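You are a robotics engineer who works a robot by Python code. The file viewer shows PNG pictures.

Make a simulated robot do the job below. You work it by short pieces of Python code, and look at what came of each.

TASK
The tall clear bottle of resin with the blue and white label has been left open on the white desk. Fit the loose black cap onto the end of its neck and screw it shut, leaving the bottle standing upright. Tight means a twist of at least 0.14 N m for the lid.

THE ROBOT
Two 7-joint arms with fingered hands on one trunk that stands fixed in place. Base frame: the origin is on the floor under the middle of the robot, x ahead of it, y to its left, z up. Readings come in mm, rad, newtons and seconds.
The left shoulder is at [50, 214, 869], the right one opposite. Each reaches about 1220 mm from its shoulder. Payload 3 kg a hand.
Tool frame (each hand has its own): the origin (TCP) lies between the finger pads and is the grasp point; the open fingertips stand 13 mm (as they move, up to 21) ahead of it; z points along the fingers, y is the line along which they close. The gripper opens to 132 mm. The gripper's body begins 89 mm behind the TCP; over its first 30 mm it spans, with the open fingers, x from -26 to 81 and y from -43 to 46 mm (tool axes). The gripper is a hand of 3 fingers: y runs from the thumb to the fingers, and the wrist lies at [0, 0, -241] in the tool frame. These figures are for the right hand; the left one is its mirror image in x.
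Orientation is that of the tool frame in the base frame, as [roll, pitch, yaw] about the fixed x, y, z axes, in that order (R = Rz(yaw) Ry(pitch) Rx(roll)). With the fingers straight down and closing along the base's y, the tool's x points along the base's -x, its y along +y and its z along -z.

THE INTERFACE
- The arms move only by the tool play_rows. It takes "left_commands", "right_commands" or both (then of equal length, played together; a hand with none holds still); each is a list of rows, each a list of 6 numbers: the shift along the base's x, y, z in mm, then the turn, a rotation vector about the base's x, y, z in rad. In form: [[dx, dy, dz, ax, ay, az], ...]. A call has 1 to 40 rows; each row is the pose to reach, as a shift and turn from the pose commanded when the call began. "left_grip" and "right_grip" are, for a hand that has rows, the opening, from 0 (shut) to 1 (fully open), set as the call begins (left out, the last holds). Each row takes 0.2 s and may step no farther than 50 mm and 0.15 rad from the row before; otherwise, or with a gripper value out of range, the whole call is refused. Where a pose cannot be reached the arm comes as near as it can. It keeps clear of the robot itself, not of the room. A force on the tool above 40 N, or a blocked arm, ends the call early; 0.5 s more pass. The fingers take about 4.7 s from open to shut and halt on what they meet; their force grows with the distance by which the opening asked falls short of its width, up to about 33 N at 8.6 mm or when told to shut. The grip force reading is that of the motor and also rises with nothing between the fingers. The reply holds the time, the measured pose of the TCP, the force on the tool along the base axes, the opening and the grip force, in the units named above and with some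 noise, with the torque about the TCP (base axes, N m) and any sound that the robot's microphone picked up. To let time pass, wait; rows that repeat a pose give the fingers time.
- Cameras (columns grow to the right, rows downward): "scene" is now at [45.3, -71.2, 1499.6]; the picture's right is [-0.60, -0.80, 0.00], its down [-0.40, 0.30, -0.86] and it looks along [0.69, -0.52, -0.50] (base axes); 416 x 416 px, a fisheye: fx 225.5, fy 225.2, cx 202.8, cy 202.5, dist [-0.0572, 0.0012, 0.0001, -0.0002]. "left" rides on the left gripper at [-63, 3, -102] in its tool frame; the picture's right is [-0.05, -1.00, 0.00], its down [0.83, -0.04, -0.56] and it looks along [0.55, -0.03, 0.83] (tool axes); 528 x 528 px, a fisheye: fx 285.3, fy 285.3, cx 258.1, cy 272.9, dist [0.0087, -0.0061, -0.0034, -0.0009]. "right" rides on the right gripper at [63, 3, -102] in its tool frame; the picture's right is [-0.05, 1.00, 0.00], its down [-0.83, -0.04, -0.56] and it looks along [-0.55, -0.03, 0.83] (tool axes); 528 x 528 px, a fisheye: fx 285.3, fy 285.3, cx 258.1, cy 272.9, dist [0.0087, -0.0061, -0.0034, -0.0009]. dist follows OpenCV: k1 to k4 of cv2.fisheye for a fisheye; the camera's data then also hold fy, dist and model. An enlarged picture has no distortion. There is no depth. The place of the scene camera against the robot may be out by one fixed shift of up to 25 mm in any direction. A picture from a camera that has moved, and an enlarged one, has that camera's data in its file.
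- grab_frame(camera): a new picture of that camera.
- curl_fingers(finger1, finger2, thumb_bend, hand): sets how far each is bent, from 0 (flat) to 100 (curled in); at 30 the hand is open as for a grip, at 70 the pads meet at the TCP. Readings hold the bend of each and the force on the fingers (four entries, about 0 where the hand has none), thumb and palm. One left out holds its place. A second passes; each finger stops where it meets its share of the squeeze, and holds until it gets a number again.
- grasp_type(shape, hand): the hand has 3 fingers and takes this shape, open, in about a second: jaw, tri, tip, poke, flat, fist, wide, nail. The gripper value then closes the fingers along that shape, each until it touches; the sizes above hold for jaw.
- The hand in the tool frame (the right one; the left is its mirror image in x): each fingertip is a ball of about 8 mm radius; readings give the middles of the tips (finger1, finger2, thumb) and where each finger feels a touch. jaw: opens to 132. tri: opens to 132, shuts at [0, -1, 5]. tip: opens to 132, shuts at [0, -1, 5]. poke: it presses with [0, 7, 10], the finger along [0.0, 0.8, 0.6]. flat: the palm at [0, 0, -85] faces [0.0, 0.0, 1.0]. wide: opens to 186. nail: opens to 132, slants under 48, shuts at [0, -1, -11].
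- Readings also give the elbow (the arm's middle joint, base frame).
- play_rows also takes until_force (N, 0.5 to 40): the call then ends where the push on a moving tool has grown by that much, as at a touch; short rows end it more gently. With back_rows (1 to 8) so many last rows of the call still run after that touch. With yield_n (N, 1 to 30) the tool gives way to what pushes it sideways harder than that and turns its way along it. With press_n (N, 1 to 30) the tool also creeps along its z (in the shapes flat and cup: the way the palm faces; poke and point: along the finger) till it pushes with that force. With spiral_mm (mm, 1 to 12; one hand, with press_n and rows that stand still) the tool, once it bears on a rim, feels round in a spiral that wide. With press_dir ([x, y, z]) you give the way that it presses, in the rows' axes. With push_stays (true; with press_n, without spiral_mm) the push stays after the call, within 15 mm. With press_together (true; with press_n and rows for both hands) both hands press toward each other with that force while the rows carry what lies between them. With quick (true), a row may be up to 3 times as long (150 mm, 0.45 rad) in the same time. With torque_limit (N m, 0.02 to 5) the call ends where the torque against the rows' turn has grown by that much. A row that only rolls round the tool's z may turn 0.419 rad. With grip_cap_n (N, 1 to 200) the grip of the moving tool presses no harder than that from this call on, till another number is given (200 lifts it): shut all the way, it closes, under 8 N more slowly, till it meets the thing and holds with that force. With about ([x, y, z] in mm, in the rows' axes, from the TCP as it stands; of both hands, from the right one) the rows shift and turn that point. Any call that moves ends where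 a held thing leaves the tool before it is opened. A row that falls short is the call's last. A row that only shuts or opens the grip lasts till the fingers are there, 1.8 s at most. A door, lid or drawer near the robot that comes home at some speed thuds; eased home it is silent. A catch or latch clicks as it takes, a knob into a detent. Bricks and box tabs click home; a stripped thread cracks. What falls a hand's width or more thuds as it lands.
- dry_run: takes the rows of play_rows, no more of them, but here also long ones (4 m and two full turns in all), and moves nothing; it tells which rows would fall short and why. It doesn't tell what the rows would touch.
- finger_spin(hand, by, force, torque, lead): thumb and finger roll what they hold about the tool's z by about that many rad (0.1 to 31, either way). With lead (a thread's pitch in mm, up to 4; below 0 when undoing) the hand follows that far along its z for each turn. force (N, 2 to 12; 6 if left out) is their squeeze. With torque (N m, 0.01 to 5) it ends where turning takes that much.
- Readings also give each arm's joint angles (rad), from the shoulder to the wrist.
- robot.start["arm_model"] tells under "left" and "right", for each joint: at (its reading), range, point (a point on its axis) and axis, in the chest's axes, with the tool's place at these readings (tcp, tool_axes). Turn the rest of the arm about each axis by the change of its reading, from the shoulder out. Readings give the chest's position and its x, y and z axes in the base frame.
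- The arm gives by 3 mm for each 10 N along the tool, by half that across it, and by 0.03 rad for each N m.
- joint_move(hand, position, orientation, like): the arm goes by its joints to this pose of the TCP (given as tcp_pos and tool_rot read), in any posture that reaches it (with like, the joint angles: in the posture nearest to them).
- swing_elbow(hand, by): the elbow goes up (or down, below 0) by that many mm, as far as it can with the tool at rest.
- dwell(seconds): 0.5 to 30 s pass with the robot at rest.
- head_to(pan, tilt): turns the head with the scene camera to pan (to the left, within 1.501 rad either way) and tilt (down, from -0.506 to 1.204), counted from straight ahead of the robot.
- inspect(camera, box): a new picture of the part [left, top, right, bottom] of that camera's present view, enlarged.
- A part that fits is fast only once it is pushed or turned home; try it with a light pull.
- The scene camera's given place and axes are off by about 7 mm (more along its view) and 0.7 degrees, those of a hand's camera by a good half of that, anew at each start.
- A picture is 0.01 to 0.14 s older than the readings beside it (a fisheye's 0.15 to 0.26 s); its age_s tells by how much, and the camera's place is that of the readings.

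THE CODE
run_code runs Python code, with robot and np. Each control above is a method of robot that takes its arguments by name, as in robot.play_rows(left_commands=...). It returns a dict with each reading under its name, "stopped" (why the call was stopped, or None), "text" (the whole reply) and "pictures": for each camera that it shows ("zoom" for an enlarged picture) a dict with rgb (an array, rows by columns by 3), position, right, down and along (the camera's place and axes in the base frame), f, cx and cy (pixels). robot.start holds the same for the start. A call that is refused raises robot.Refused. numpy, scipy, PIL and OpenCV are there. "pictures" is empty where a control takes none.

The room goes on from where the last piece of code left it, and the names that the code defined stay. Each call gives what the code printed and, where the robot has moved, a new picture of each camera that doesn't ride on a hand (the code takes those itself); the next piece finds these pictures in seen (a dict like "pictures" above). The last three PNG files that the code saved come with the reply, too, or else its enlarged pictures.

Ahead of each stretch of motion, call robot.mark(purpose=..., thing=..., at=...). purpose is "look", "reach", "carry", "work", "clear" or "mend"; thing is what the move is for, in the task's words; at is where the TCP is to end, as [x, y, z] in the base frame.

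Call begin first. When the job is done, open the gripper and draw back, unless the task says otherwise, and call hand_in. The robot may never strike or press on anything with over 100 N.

Request:
begin()

```text
The code runs in /workdir/runs/start0.
time_s: 0.0
left_tcp_pos: [625.5, -74.1, 1017.8]
left_tool_rot: [3.141, 0.001, 2.723]
left_wrist_force: [0.4, -0.2, 1.1]
left_wrist_torque: [0.03, 0.0, 0.0]
left_grip_width: 131.9
left_grasp_force: 0.0
left_shape: jaw
left_bend: [30.0, 30.0, 30.0]
left_finger forces: [0.1, 0.1, 0.1, 0.1, 0.0, 0.0]
left_fingertips: [[-12.0, 73.9, 5.1], [11.2, 74.5, 5.0], [-0.2, -75.1, 4.3]]
left_joint angles: [-0.475, 0.232, 0.009, 0.222, -0.012, 0.52, 1.618]
left_elbow: [407.6, 36.0, 1364.0]
right_tcp_pos: [557.2, -632.2, 1034.6]
right_tool_rot: [3.14, -0.001, 2.721]
right_wrist_force: [-0.2, 0.1, 0.1]
right_wrist_torque: [-0.01, 0.02, 0.0]
right_grip_width: 132.2
right_grasp_force: 0.1
right_shape: jaw
right_bend: [30.0, 30.0, 30.0]
right_finger forces: [0.0, 0.1, 0.0, 0.0, 0.1, 0.0]
right_fingertips: [[11.8, 74.6, 5.4], [-13.2, 74.4, 4.6], [0.0, -74.8, 4.5]]
right_joint angles: [0.628, 0.244, 0.04, 0.187, -0.061, 0.552, -1.841]
right_elbow: [365.6, -475.0, 1363.1]
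chest position: [-0.4, -0.7, 953.9]
chest axes: [[1.0, 0.0, 0.0], [0.0, 1.0, 0.0], [0.0, 0.0, 1.0]]
head pan, tilt: [-0.642, 0.529]
at 0 s; pictures: scene
```

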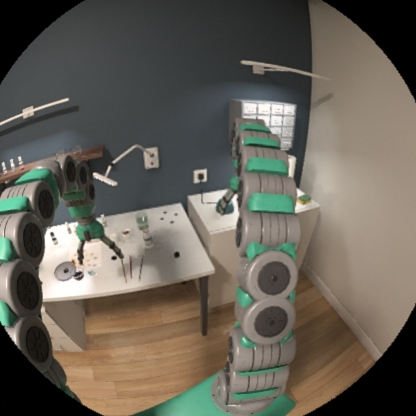

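```python
import numpy as np, cv2
from PIL import Image
print(robot.start.keys())
print(robot.start['arm_model'])
def save(p,name,scale=1):
    im=Image.fromarray(p['rgb'].astype(np.uint8))
    if scale!=1: im=im.resize((int(im.width*scale),int(im.height*scale)),Image.LANCZOS)
    im.save(name)
r=robot.inspect(camera='scene',box=[100,180,220,300])
z1=r['pictures']['zoom']; print({k:v for k,v in z1.items() if k!='rgb'}, z1['rgb'].shape)
save(z1,'z1.png')
rl=robot.grab_frame(camera='left'); save(rl['pictures']['left'],'l.png',1.6)
rr=robot.grab_frame(camera='right'); save(rr['pictures']['right'],'r.png',1.6)
print({k:v for k,v in rl['pictures']['left'].items() if k!='rgb'})
print({k:v for k,v in robot.start['pictures']['scene'].items() if k!='rgb'})
```

```text
dict_keys(['stopped', 'text', 'time_s', 'left_tcp_pos', 'left_tool_rot', 'left_wrist_force', 'left_wrist_torque', 'left_grip_width', 'left_grasp_force', 'left_shape', 'left_bend', 'left_finger forces', 'left_fingertips', 'left_joint angles', 'left_elbow', 'right_tcp_pos', 'right_tool_rot', 'right_wrist_force', 'right_wrist_torque', 'right_grip_width', 'right_grasp_force', 'right_shape', 'right_bend', 'right_finger forces', 'right_fingertips', 'right_joint angles', 'right_elbow', 'chest position', 'chest axes', 'head pan, tilt', 'pictures', 'arm_model'])
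{'left': {'at': [-0.4756, 0.23143, 0.0082, 0.22113, -0.01257, 0.52098, 1.6174], 'range': [[-2.46091, 2.46091], [-0.41888, 0.64577], [-0.62832, 0.62832], [-0.29671, 0.64577], [-2.86234, 2.86234], [-0.68068, 0.68068], [-3.00197, 3.00197]], 'point': [[50.0, 213.7, -85.0], [95.5, 190.3, 141.5], [182.0, 146.5, 258.0], [407.5, 35.5, 410.2], [475.2, 1.5, 409.6], [625.8, -74.1, 305.1], [625.8, -74.1, 245.1]], 'axis': [[0.0, 0.0, 1.0], [1.3736, 2.6671, 0.0], [-1.3664, 0.7037, 1.2797], [1.7937, 3.5749, -0.0506], [-0.8937, 0.4485, 0.0082], [1.3457, 2.6813, -0.0002], [0.0002, 0.0, 1.0]], 'slides': [False, False, False, False, False, False, False], 'tcp': [625.8, -74.1, 63.8], 'tool_axes': [[-0.9137, 0.4064, 0.0002], [0.4064, 0.9137, -0.0001], [-0.0002, 0.0, -1.0]]}, 'right': {'at': [0.62832, 0.24504, 0.04067, 0.18727, -0.06056, 0.55187, -1.84062], 'range': [[-2.46091, 2.46091], [-0.41888, 0.64577], [-0.62832, 0.62832], [-0.29671, 0.64577], [-2.86234, 2.86234], [-0.68068, 0.68068], [-3.00197, 3.00197]], 'point': [[50.0, -213.8, -85.0], [93.7, -245.5, 140.3], [174.1, -307.7, 252.7], [363.9, -474.2, 408.1], [422.2, -522.1, 414.5], [555.5, -631.7, 321.5], [555.5, -631.7, 261.5]], 'axis': [[0.0, 0.0, -1.0], [1.7634, 2.427, 0.0], [1.2, -0.8719, -1.3415], [2.5197, 3.0972, 0.2409], [0.7697, -0.6328, 0.0848], [1.9052, 2.3174, -0.0003], [0.0, -0.0001, -1.0]], 'slides': [False, False, False, False, False, False, False], 'tcp': [555.5, -631.8, 80.1], 'tool_axes': [[-0.9138, 0.4062, 0.0], [0.4062, 0.9138, -0.0001], [0.0, -0.0001, -1.0]]}}
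{'position': array([  45.3,  -71.2, 1499.6]), 'right': array([-0.5986, -0.8011,  0.    ]), 'down': array([-0.4037,  0.3017, -0.8637]), 'along': array([ 0.6919, -0.517 , -0.504 ]), 'f': 663.6, 'cx': 360.8, 'cy': 72.8, 'age_s': 0.182} (416, 416, 3)
{'position': array([ 684.6,  -96. , 1120.6]), 'right': array([-3.590e-01, -9.334e-01,  1.000e-04]), 'down': array([-0.7768,  0.2988,  0.5544]), 'along': array([-0.5175,  0.1989, -0.8322]), 'f': 285.3, 'cx': 258.1, 'cy': 272.9, 'fy': 285.3, 'dist': array([ 0.0087, -0.0061, -0.0034, -0.0009]), 'model': 'fisheye', 'age_s': 0.231}
{'position': array([  45.3,  -71.2, 1499.6]), 'right': array([-0.5986, -0.8011,  0.    ]), 'down': array([-0.4037,  0.3017, -0.8637]), 'along': array([ 0.6919, -0.517 , -0.504 ]), 'f': 225.5, 'cx': 202.8, 'cy': 202.5, 'fy': 225.2, 'dist': array([-0.0572,  0.0012,  0.0001, -0.0002]), 'model': 'fisheye', 'age_s': 0.182}
at 0 s; pictures: z1.png, l.png, r.png
```

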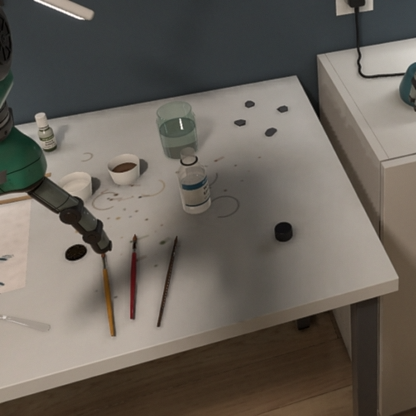

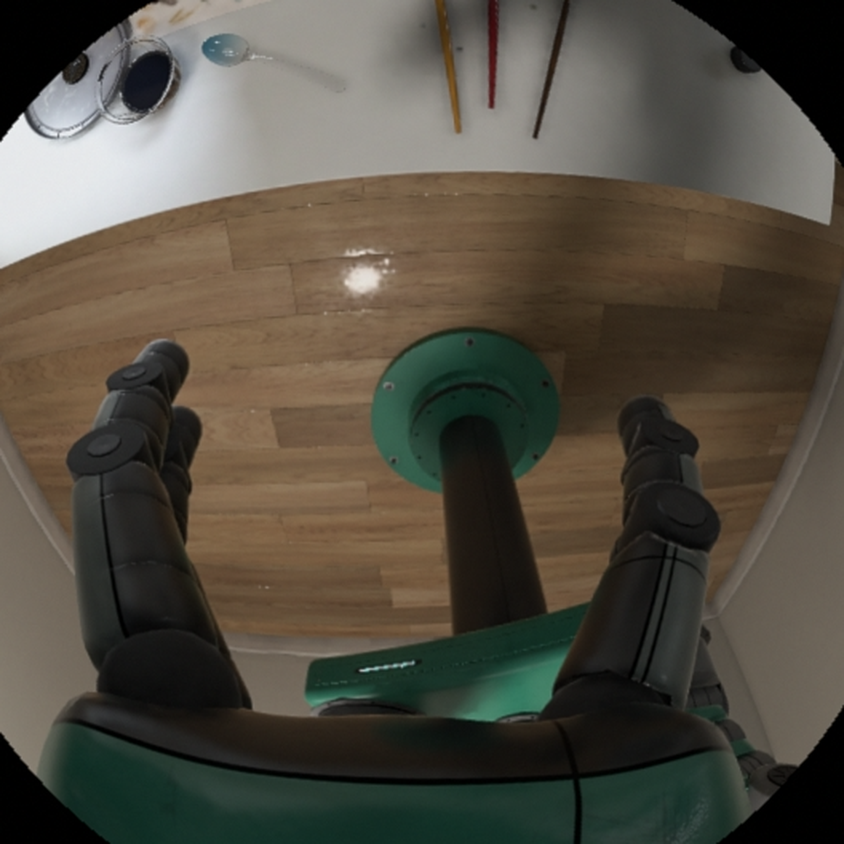

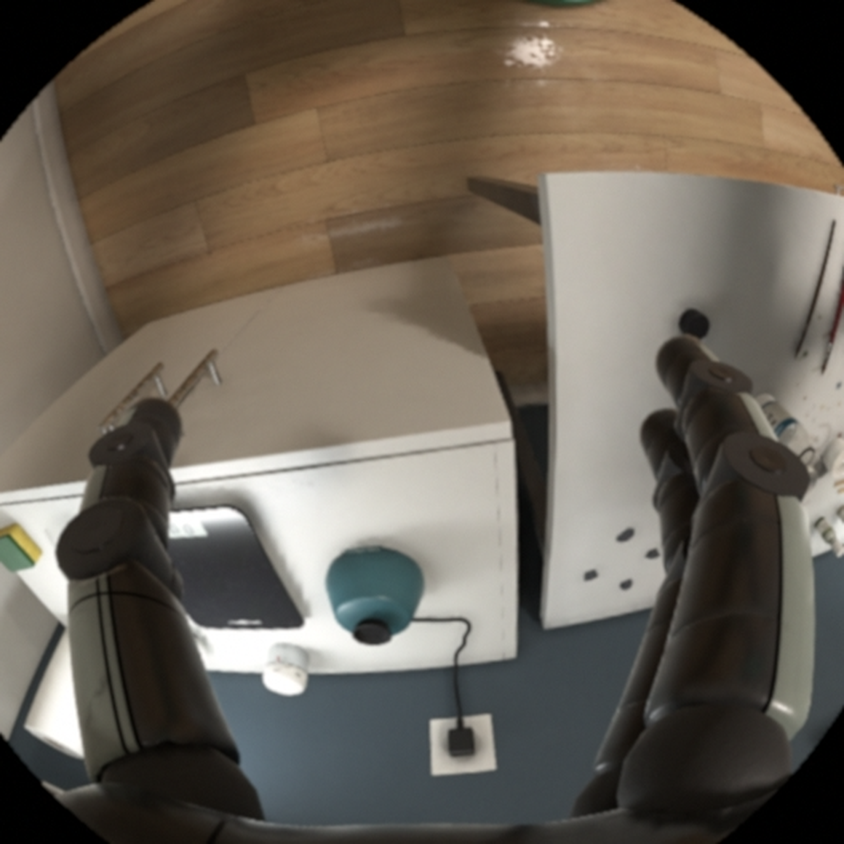

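```python
from scipy.spatial.transform import Rotation as Rot
def ray(p,u,v):
    if p.get('model')=='fisheye':
        K=np.array([[p['f'],0,p['cx']],[0,p.get('fy',p['f']),p['cy']],[0,0,1.]])
        xd=(u-p['cx'])/p['f']; yd=(v-p['cy'])/p.get('fy',p['f'])
        td=np.hypot(xd,yd); k=p['dist']; t=td
        for _ in range(30):
            t=td/(1+k[0]*t**2+k[1]*t**4+k[2]*t**6+k[3]*t**8)
        s=np.sin(t)/max(td,1e-9)
        d=p['right']*xd*s+p['down']*yd*s+p['along']*np.cos(t)
    else:
        d=p['right']*(u-p['cx'])/p['f']+p['down']*(v-p['cy'])/p['f']+p['along']
    return np.array(p['position'],float), d/np.linalg.norm(d)
def proj(p,X):
    d=np.array(X,float)-p['position']
    x,y,z=d@p['right'],d@p['down'],d@p['along']
    if p.get('model')=='fisheye':
        r=np.hypot(x,y); t=np.arctan2(r,z); k=p['dist']
        td=t*(1+k[0]*t**2+k[1]*t**4+k[2]*t**6+k[3]*t**8)
        return np.array([p['cx']+p['f']*td*x/r, p['cy']+p.get('fy',p['f'])*td*y/r])
    return np.array([p['cx']+p['f']*x/z,p['cy']+p['f']*y/z])
def atz(p,u,v,z):
    o,d=ray(p,u,v); return o+d*(z-o[2])/d[2]
def tri(rays):
    A=np.zeros((3,3));b=np.zeros(3)
    for o,d in rays:
        M=np.eye(3)-np.outer(d,d);A+=M;b+=M@o
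    X=np.linalg.solve(A,b)
    return X,[np.linalg.norm(np.cross(X-o,d)) for o,d in rays]
def info(p): print({k:v for k,v in p.items() if k!='rgb'}, p['rgb'].shape)
def zoom(cam,box,name,scale=2):
    p=robot.inspect(camera=cam,box=box)['pictures']['zoom']; save(p,name,scale); return p
zb=zoom('scene',[122,206,172,256],'zb.png'); info(zb)
zc=zoom('scene',[160,238,194,272],'zc.png'); info(zc)
zr=zoom('right',[400,170,528,298],'zr.png',1.6); info(zr)
```

```text
{'position': array([  45.3,  -71.2, 1499.6]), 'right': array([-0.5986, -0.8011,  0.    ]), 'down': array([-0.4037,  0.3017, -0.8637]), 'along': array([ 0.6919, -0.517 , -0.504 ]), 'f': 1551.8, 'cx': 614.8, 'cy': -3.5, 'age_s': 0.182} (416, 416, 3)
{'position': array([  45.3,  -71.2, 1499.6]), 'right': array([-0.5986, -0.8011,  0.    ]), 'down': array([-0.4037,  0.3017, -0.8637]), 'along': array([ 0.6919, -0.517 , -0.504 ]), 'f': 1551.8, 'cx': 394.1, 'cy': -168.0, 'age_s': 0.182} (416, 416, 3)
{'position': array([ 500. , -604.2, 1134.6]), 'right': array([ 4.519e-01,  8.921e-01, -3.000e-04]), 'down': array([ 0.7428, -0.3761,  0.5539]), 'along': array([ 0.494 , -0.2505, -0.8325]), 'f': 550.0, 'cx': -299.1, 'cy': 385.8, 'age_s': 0.201} (528, 528, 3)
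at 0 s; pictures: zb.png, zc.png, zr.png
```

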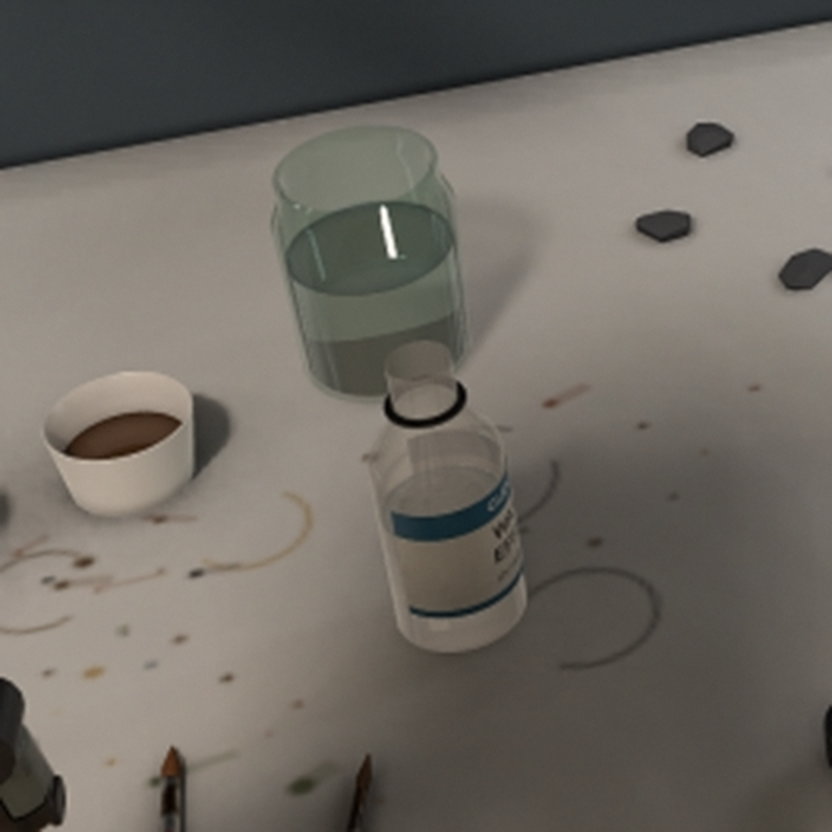

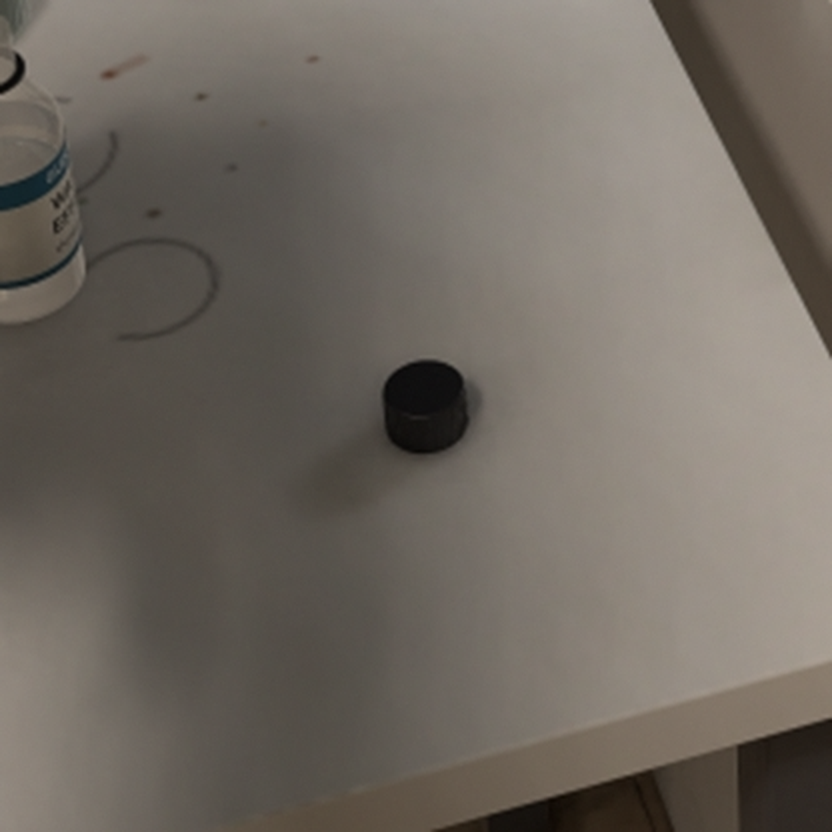

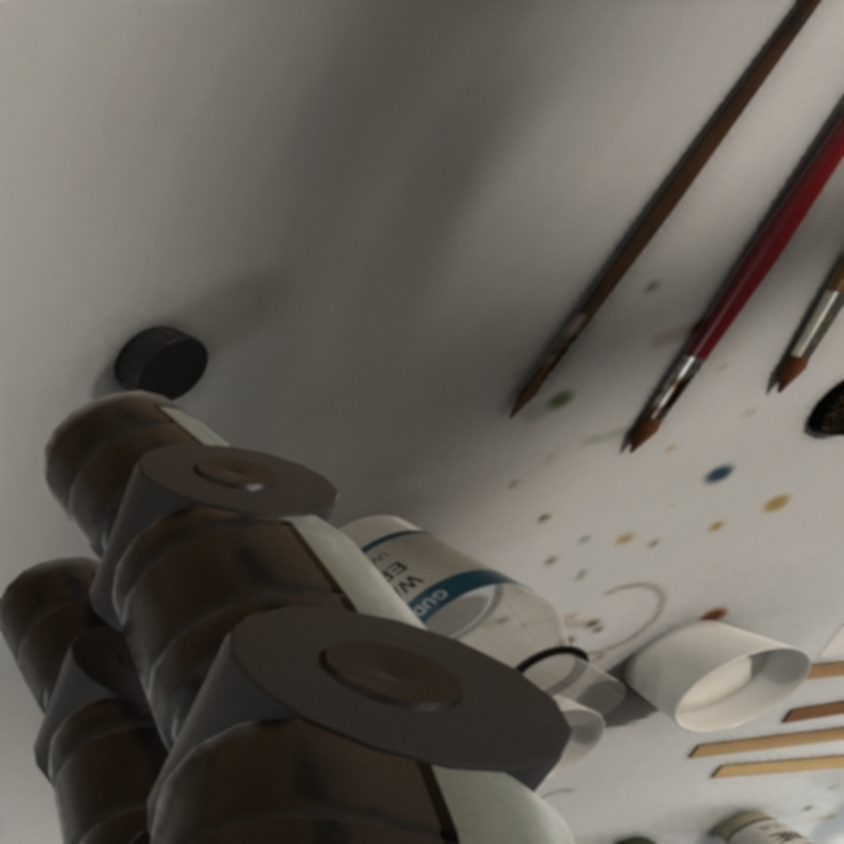

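```python
pl=rl['pictures']['left']; pr=rr['pictures']['right']; ps=robot.start['pictures']['scene']
def S(u,v,s): return ((u+.5)/s-.5,(v+.5)/s-.5)
for n,a,b in [('darktip',(zb,*S(368,755,2)),(zr,*S(512,416,1.6))),('redtip',(zb,*S(173,746,2)),(zr,*S(631,451,1.6))),('green',(zb,*S(302,785,2)),(zr,*S(561,400,1.6))),
   ('yellow spot',(zb,*S(93,672,2)),(zr,*S(625,539,1.6))),
   ('captop',(zc,*S(425,389,2)),(zr,*S(175,369,1.6))),('darkend',(z1,158,326),(pl,*S(535,137,1.6))),('redend',(z1,133,318),(pl,*S(492,107,1.6))),('yelend',(z1,113,335),(pl,*S(458,132,1.6))),
   ('darkend lr',(pr,*S(834,222,1.6)),(pl,*S(535,137,1.6))),
   ('corner',(z1,398,278),(pr,*S(547,174,1.6))),('backcorner',(z1,296,76),(pr,*S(545,629,1.6))),
   ('neck top',(zb,*S(419,362,2)),(zr,*S(603,697,1.6)))]:
    X,e=tri([ray(*a),ray(*b)]); print(n,X.round(1),np.round(e,1))
zl=zoom('left',[420,0,528,108],'zl.png',1.6)
zw=zoom('scene',[20,170,180,330],'zw.png',2.5)
zw2=zoom('scene',[85,205,155,275],'zw2.png',2.5)
```

```text
darktip [ 808.7 -293.   779.1] [0.3 0.3]
redtip [ 851.9 -244.2  777.8] [0.5 0.5]
green [ 813.3 -271.8  775. ] [0.2 0.2]
yellow spot [ 906.2 -236.   774.5] [0.3 0.3]
captop [ 714.7 -424.8  792.1] [0.1 0.1]
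darkend [ 680.4 -200.9  761.9] [9.2 9.2]
redend [ 711.6 -177.7  764. ] [10.1 10.1]
yelend [ 699.8 -146.6  766.7] [10.1 10.1]
darkend lr [ 679.5 -191.8  760. ] [0.2 0.2]
corner [ 545.8 -512.2  774.7] [1.1 1.1]
backcorner [1108.4 -692.5  776.7] [0.9 0.9]
neck top [ 854.9 -346.2  885.9] [0.2 0.2]
at 0 s; pictures: zl.png, zw.png, zw2.png
```

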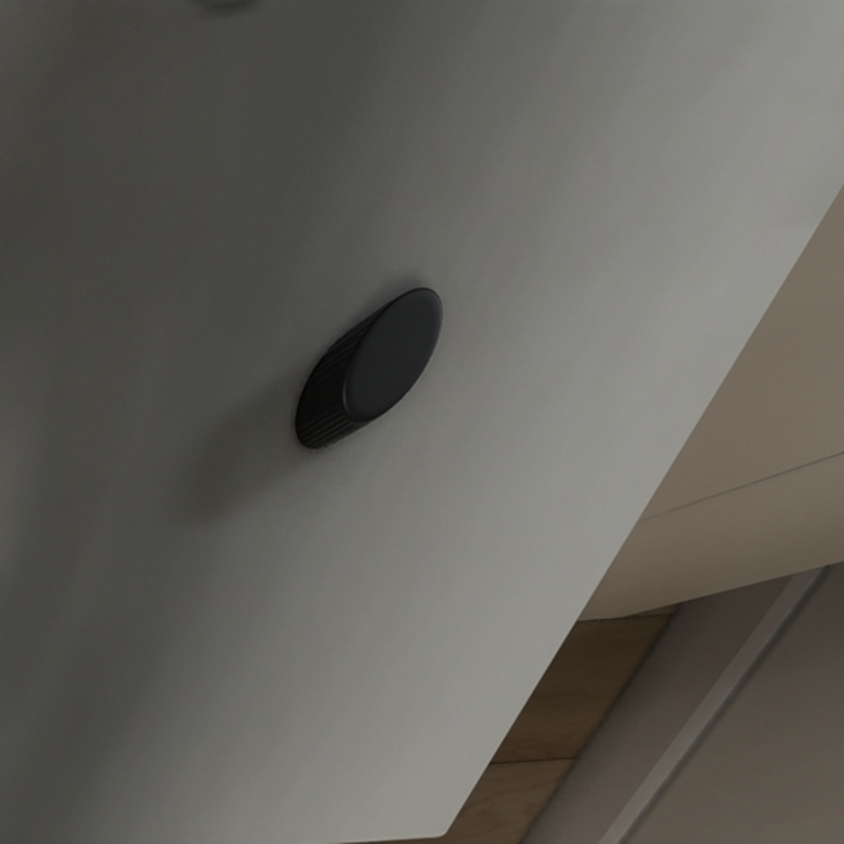

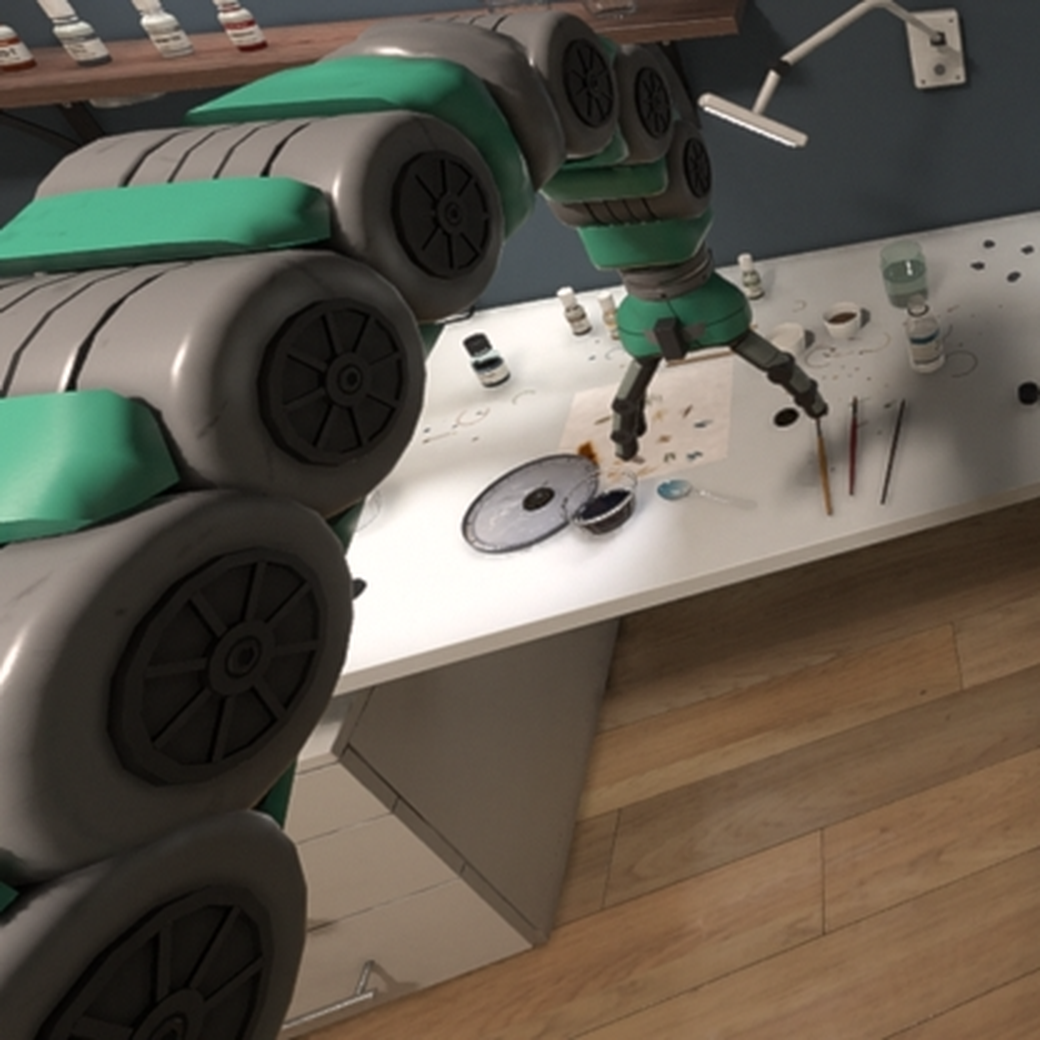

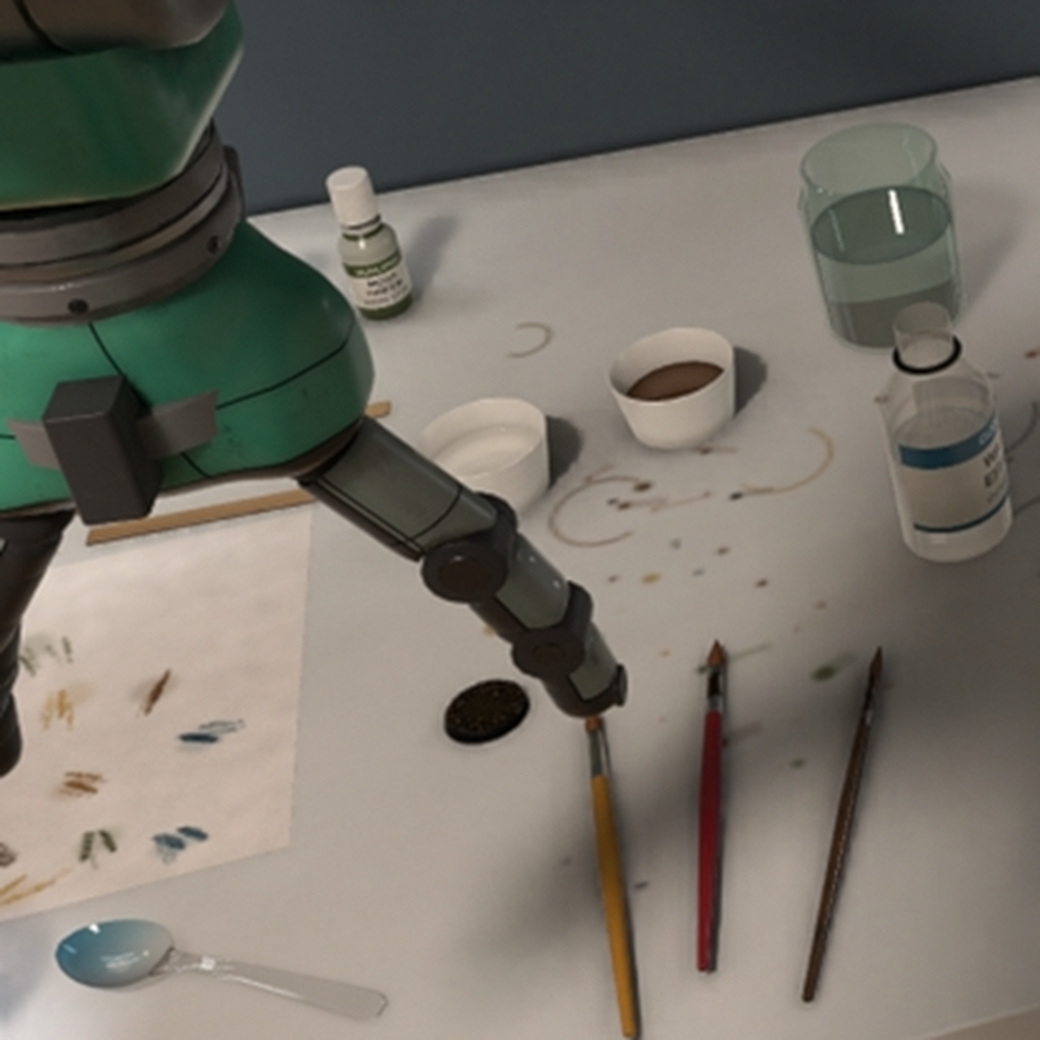

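```python
for n,a,b in [('captop lr',(zl,*S(394,354,1.6)),(zr,*S(175,369,1.6))),('corner lr',(zl,*S(443,836,1.6)),(pr,*S(547,174,1.6)))]:
    X,e=tri([ray(*a),ray(*b)]); print(n,X.round(1),np.round(e,1))
st=robot.start
def Rof(rpy): return Rot.from_euler('xyz',rpy).as_matrix()
def tips(s,h): return np.array(s[h+'_tcp_pos'])+np.array(s[h+'_fingertips'])@Rof(s[h+'_tool_rot']).T
def draw(p,pts,name,scale=2,polys=()):
    im=cv2.resize(p['rgb'].astype(np.uint8),None,fx=scale,fy=scale,interpolation=cv2.INTER_CUBIC)
    for X in pts:
        q=(proj(p,X)+.5)*scale-.5
        cv2.drawMarker(im,(int(round(q[0])),int(round(q[1]))),(255,0,0),cv2.MARKER_CROSS,10,1)
    for P in polys:
        q=np.array([(proj(p,X)+.5)*scale-.5 for X in P])
        cv2.polylines(im,[np.round(q*16).astype(np.int32)],True,(255,255,0),1,cv2.LINE_AA,4)
    Image.fromarray(im).save(name)
zh=robot.inspect(camera='scene',box=[70,220,135,285])['pictures']['zoom']
draw(zh,tips(st,'left'),'a.png')
zh2=robot.inspect(camera='scene',box=[205,180,250,225])['pictures']['zoom']
draw(zh2,tips(st,'right'),'b.png')
for t in tips(st,'left'): print(t,(proj(zh,t)+.5)*2)
for t in tips(st,'right'): print(t,(proj(zh2,t)+.5)*2)
zr2=zoom('right',[440,90,528,178],'zr2.png',1.6)
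```

```text
captop lr [ 724.1 -415.8  775.1] [1. 1.]
corner lr [ 547.7 -507.6  753.9] [0.2 0.2]
[ 666.50828401  -11.45738915 1012.75580052] [166.5370694  459.94573511]
[ 645.55510781   -1.47898978 1012.83295605] [140.4843194  513.87230045]
[ 595.16146913 -142.79672886 1013.45569465] [640.43518117 410.33612523]
[ 576.88635527 -559.27372856 1029.33062139] [333.15305177 577.06886515]
[ 599.6260714  -569.66532041 1030.10530145] [308.24128128 527.3779657 ]
[ 526.65779424 -700.47244961 1029.98087758] [818.4577086  490.92216888]
at 0 s; pictures: a.png, b.png, zr2.png
```

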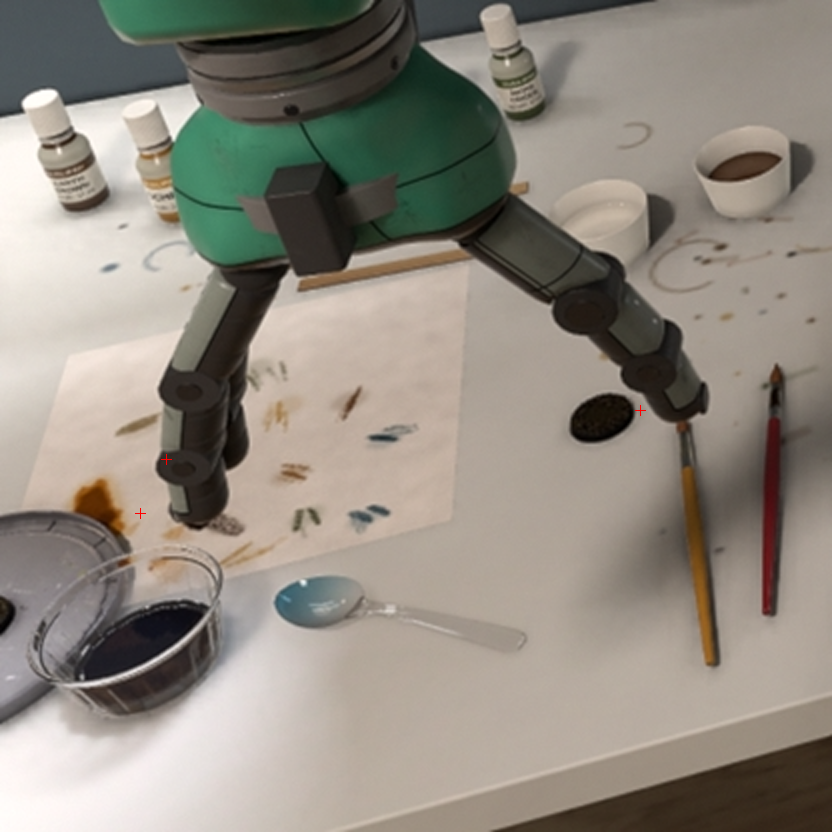

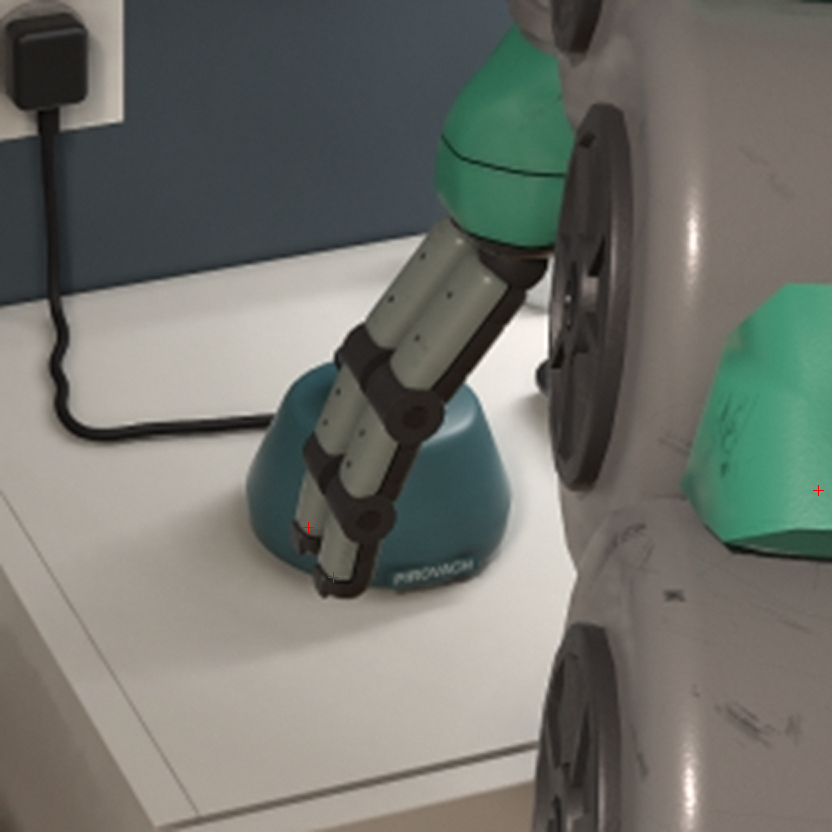

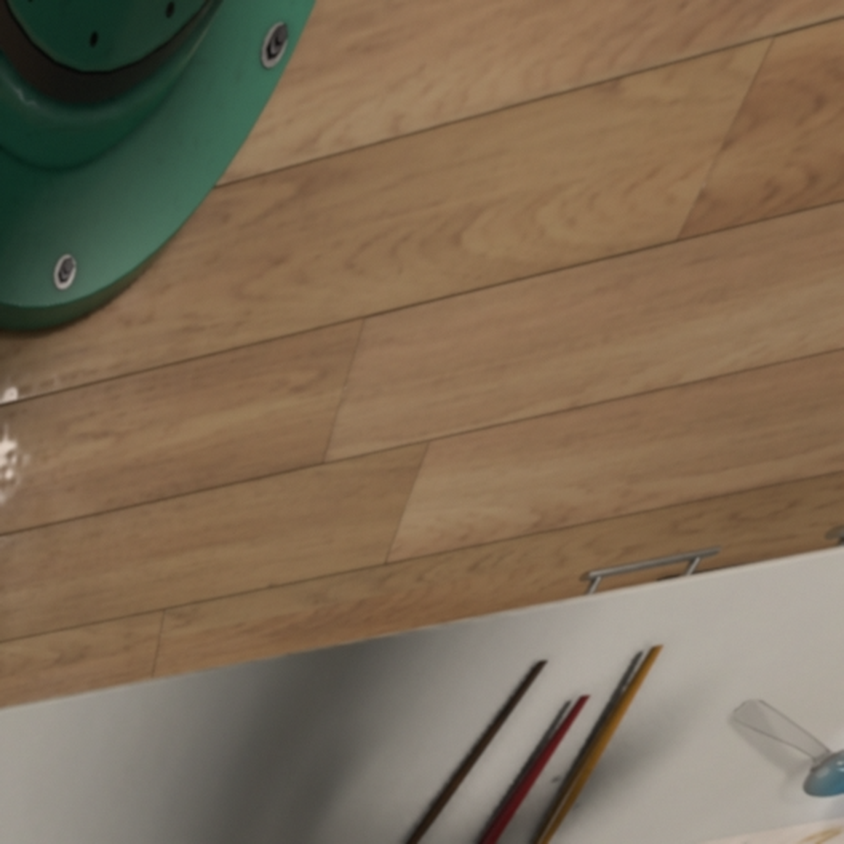

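```python
from scipy.optimize import least_squares
CAL={'scene':np.zeros(6),'left':np.zeros(6),'right':np.zeros(6)}
def corr(p,cam,cal=None):
    c=(cal or CAL)[cam]
    B=np.array([p['right'],p['down'],p['along']]).T
    B2=B@Rot.from_rotvec(c[3:]).as_matrix()
    q=dict(p); q['position']=np.array(p['position'])+B@c[:3]; q['right'],q['down'],q['along']=B2.T
    return q
OBS=[] # name, cam, pic, u, v, sigma(rad)
def ob(n,cam,p,u,v,s=1,sig=0.0012): OBS.append((n,cam,p,*S(u,v,s),sig))
ob('darktip','scene',zb,368,755,2);ob('darktip','right',zr,512,416,1.6)
ob('redtip','scene',zb,173,746,2);ob('redtip','right',zr,631,451,1.6)
ob('D_green','scene',zb,302,785,2);ob('D_green','right',zr,561,400,1.6)
ob('D_yel','scene',zb,93,672,2);ob('D_yel','right',zr,625,539,1.6)
ob('cap','scene',zc,425,389,2);ob('cap','right',zr,172,369,1.6,0.002);ob('cap','left',zl,394,354,1.6)
ob('darkend','scene',zw2,807,999,2.5);ob('darkend','left',pl,535,137,1.6,.002);ob('darkend','right',zr2,544,661,1.6)
ob('redend','scene',zw2,705,968,2.5);ob('redend','left',pl,492,107,1.6,.002);ob('redend','right',zr2,585,696,1.6)
ob('yelend','scene',zw2,630,1036,2.5);ob('yelend','left',pl,458,132,1.6,.002);ob('yelend','right',zr2,658,646,1.6)
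ob('D_corner','scene',z1,398,278,1,.002);ob('D_corner','right',pr,547,174,1.6,.003);ob('D_corner','left',zl,443,836,1.6)
ob('D_back','scene',z1,296,76,1,.002);ob('D_back','right',pr,545,629,1.6,.003)
KNOWN={}
tl=tips(st,'left');tr_=tips(st,'right')
KNOWN['l1']=tl[0];KNOWN['l2']=tl[1];KNOWN['l3']=tl[2];KNOWN['r1']=tr_[0];KNOWN['r2']=tr_[1]
ob('l1','scene',zh,224,446,2,.003);ob('l2','scene',zh,202,500,2,.003);ob('l3','scene',zh,680,400,2,.003);ob('r1','scene',zh2,345,574,2,.003)
def BA(verbose=True):
    global CAL,PTS,ZD
    names=sorted({o[0] for o in OBS}-set(KNOWN))
    x0=[CAL['scene'],CAL['left'],CAL['right'],[755.]]
    for n in names:
        rs=[ray(corr(o[2],o[1]),o[3],o[4]) for o in OBS if o[0]==n]
        x0.append(tri(rs)[0])
    x0=np.concatenate(x0)
    def un(x):
        cal={'scene':x[:6],'left':x[6:12],'right':x[12:18]}
        P=dict(KNOWN);P.update({n:x[19+3*i:22+3*i] for i,n in enumerate(names)})
        return cal,x[18],P
    def f(x):
        cal,zd,P=un(x); r=[]
        for n,cam,p,u,v,sig in OBS:
            q=corr(p,cam,cal);o,d=ray(q,u,v);e=P[n]-o;e/=np.linalg.norm(e)
            r+=list((e-d)/sig)
        for n in names:
            if n.startswith('D_'): r.append((P[n][2]-zd)/0.3)
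        r+=list(cal['scene'][:3]/15)+list(cal['scene'][3:]/0.01)
        for c in('left','right'): r+=list(cal[c][:3]/np.array([2.5,2.5,3.5]))+list(cal[c][3:]/0.005)
        return np.array(r)
    s=least_squares(f,x0,x_scale='jac')
    CAL,ZD,PTS=un(s.x)
    cov=np.linalg.inv(s.jac.T@s.jac);sd=np.sqrt(np.diag(cov))
    if verbose:
        print('cost',s.cost,'desk',ZD,sd[18])
        for i,c in enumerate(CAL): print(c,CAL[c][:3].round(1),CAL[c][3:].round(4),sd[6*i:6*i+3].round(1))
        for i,n in enumerate(names): print(n,PTS[n].round(1),sd[19+3*i:22+3*i].round(1))
        rr_=np.linalg.norm(s.fun[:3*len(OBS)].reshape(-1,3),axis=1)
        print([(o[0],o[1],round(e,1)) for o,e in zip(OBS,rr_) if e>1.5])
ob('neck','scene',zb,419,362,2,.002);ob('neck','right',zr,603,697,1.6,.003)
BA()
# fingertips in hand cameras
draw(pl,tips(rl,'left') if 'left_tcp_pos' in rl else tl,'a.png',2)
draw(pr,tr_,'b.png',2)
print(rl.keys())
```

```text
cost 4.205287057004869 desk 761.187142990333 3.1638156893297675
scene [ -3.9  -5.2 -20.9] [-0.0064 -0.001   0.0031] [5.6 4.4 3.4]
left [ 1.6  0.9 -3.3] [0.0012 0.0055 0.0005] [1.8 2.1 2.3]
right [1.2 0.6 3. ] [-0.0011 -0.0013  0.0032] [2.1 2.  2.6]
D_back [1132.4 -697.5  761.2] [7.  4.2 3.2]
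D_corner [ 549.8 -509.7  761.2] [2.2 2.2 3.2]
D_green [ 827.5 -261.8  761.2] [3.1 2.  3.2]
D_yel [ 923.3 -225.4  761.2] [3.7 2.3 3.2]
cap [ 724.7 -420.2  778.4] [2.5 2.  2.9]
darkend [ 680.  -195.5  763.7] [2.3 1.6 3.1]
darktip [ 822.4 -284.   765.8] [3.2 2.  3.4]
neck [ 869.4 -339.4  876.5] [4.1 2.4 3.4]
redend [ 711.5 -171.3  766.7] [2.5 1.6 3.2]
redtip [ 867.2 -233.6  764.3] [3.4 2.2 3.5]
yelend [ 700.2 -140.6  766.1] [2.5 1.6 3.2]
[]
dict_keys(['stopped', 'text', 'taken', 'pictures'])
at 0 s; pictures: a.png, b.png
```

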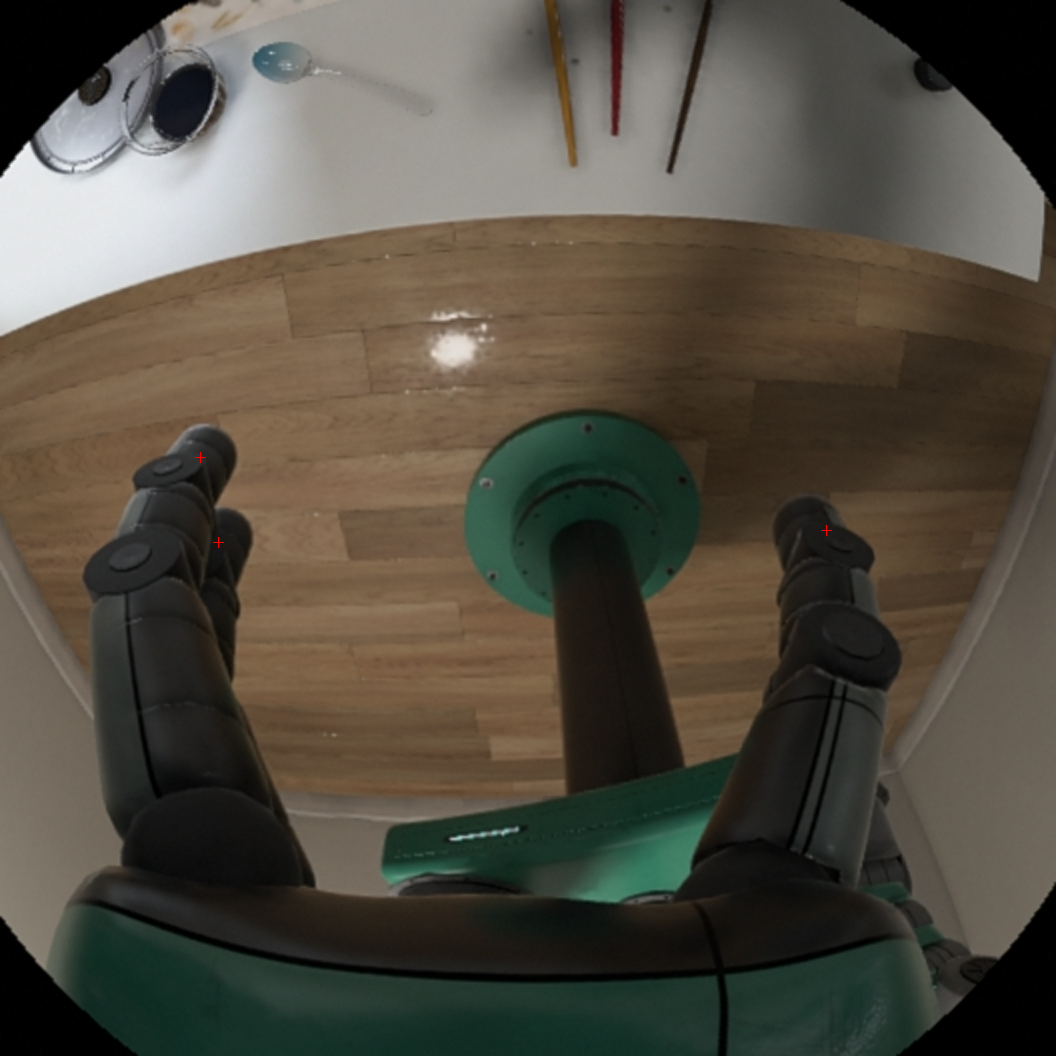

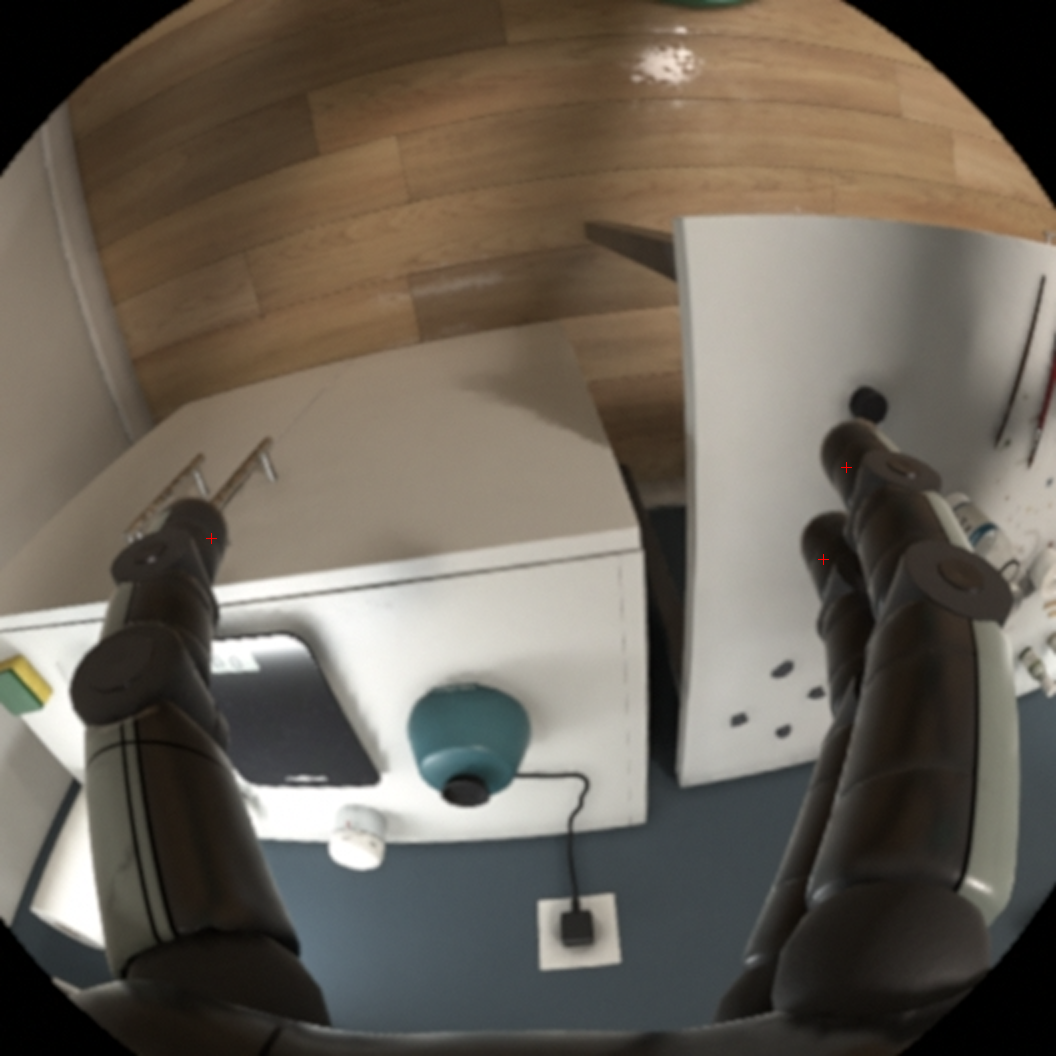

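```python
def circ(c,r,z,n=48):
    a=np.linspace(0,2*np.pi,n,endpoint=False); return np.c_[c[0]+r*np.cos(a),c[1]+r*np.sin(a),np.full(n,z)]
B=PTS['neck'].copy(); C=PTS['cap'].copy()
q=corr(zb,'scene')
draw(q,[],'a.png',2.5,[circ(B,12,B[2]),circ(B,14,B[2]-19),circ(B,23.5,ZD+2),circ(B,23.5,ZD+75)])
draw(corr(zc,'scene'),[],'b.png',2.5,[circ(C,14,C[2]),circ(C,14,ZD)])
w=corr(zw2,'scene')
print('brown cup',atz(w,*S(683,415,2.5),ZD),'white cup',atz(w,*S(495,485,2.5),ZD),'jar',atz(w,*S(893,305,2.5),ZD),'disc',atz(w,*S(487,712,2.5),ZD))
print('base',atz(q,*S(461,606,2),ZD))
def Rleft(az,t):
    z=np.array([np.cos(az)*np.cos(t),np.sin(az)*np.cos(t),-np.sin(t)])
    y=np.array([-np.sin(az),np.cos(az),0]); x=np.cross(y,z); return np.array([x,y,z]).T
def Rdown(yaw): return Rof([np.pi,0,yaw])
def row(p0,R0,p1,R1): return list(np.array(p1)-p0)+list(Rot.from_matrix(R1@R0.T).as_rotvec())
pL0=np.array(st['left_tcp_pos']);RL0=Rof(st['left_tool_rot']);pR0=np.array(st['right_tcp_pos']);RR0=Rof(st['right_tool_rot'])
for az in (-35,-50,-60,-75,-90):
    R=Rleft(np.radians(az),np.radians(12)); g=np.array([B[0],B[1],803]); pre=g-R[:,2]*90+[0,0,15]
    d=robot.dry_run(left_commands=[row(pL0,RL0,pre,R),row(pL0,RL0,g,R)])
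    print(az,d['text'])
print(d.keys())
R=Rdown(4.0)
d=robot.dry_run(right_commands=[row(pR0,RR0,[C[0],C[1],860],R),row(pR0,RR0,[C[0],C[1],782],R),row(pR0,RR0,[C[0],C[1],900],R),row(pR0,RR0,[B[0],B[1],900],Rdown(4.2))]);print(d['text'])
```

```text
brown cup [1019.32370911 -273.80661462  761.18714299] white cup [1022.09625315 -191.01789248  761.18714299] jar [1039.3230416  -383.80657085  761.18714299] disc [ 887.1304672  -147.57473112  761.18714299]
base [ 877.26465123 -342.21037105  761.18714299]
-35 every row is in reach
left fingertips at the last pose, as now bent (base frame): [[918.0, -283.0, 813.0], [914.0, -280.0, 790.0], [830.0, -403.0, 802.0]]
-50 every row is in reach
left fingertips at the last pose, as now bent (base frame): [[931.0, -298.0, 813.0], [928.0, -294.0, 790.0], [815.0, -391.0, 802.0]]
-60 every row is in reach
left fingertips at the last pose, as now bent (base frame): [[937.0, -309.0, 813.0], [935.0, -305.0, 790.0], [807.0, -380.0, 802.0]]
-75 every row is in reach
left fingertips at the last pose, as now bent (base frame): [[943.0, -327.0, 813.0], [942.0, -323.0, 790.0], [798.0, -363.0, 802.0]]
-90 left hand would fall short: row 1, 2 (row 1: the arm can't take that pose from this posture; short by 25.0 mm and 0.122 rad; no clear posture reaches the last pose from here; it does with the tool turned by [0.0, -0.052, 0.262] rad about the base axes)
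left fingertips at the last pose, as now bent (base frame): [[944.0, -347.0, 813.0], [944.0, -342.0, 790.0], [795.0, -343.0, 802.0]]
dict_keys(['stopped', 'text', 'left hand would fall short', 'left fingertips at the last pose, as now bent (base frame)', 'pictures'])
right hand would fall short: row 4 (row 4: joint 6 at its end (1 is at the shoulder); short by 50.0 mm and 0.07 rad; no clear posture reaches the last pose from here; it does with the tool turned by [-0.122, -0.227, 0.0] rad about the base axes)
right fingertips at the last pose, as now bent (base frame): [[797.0, -313.0, 894.0], [809.0, -292.0, 894.0], [933.0, -376.0, 895.0]]
at 0 s; pictures: scene, a.png, b.png
```

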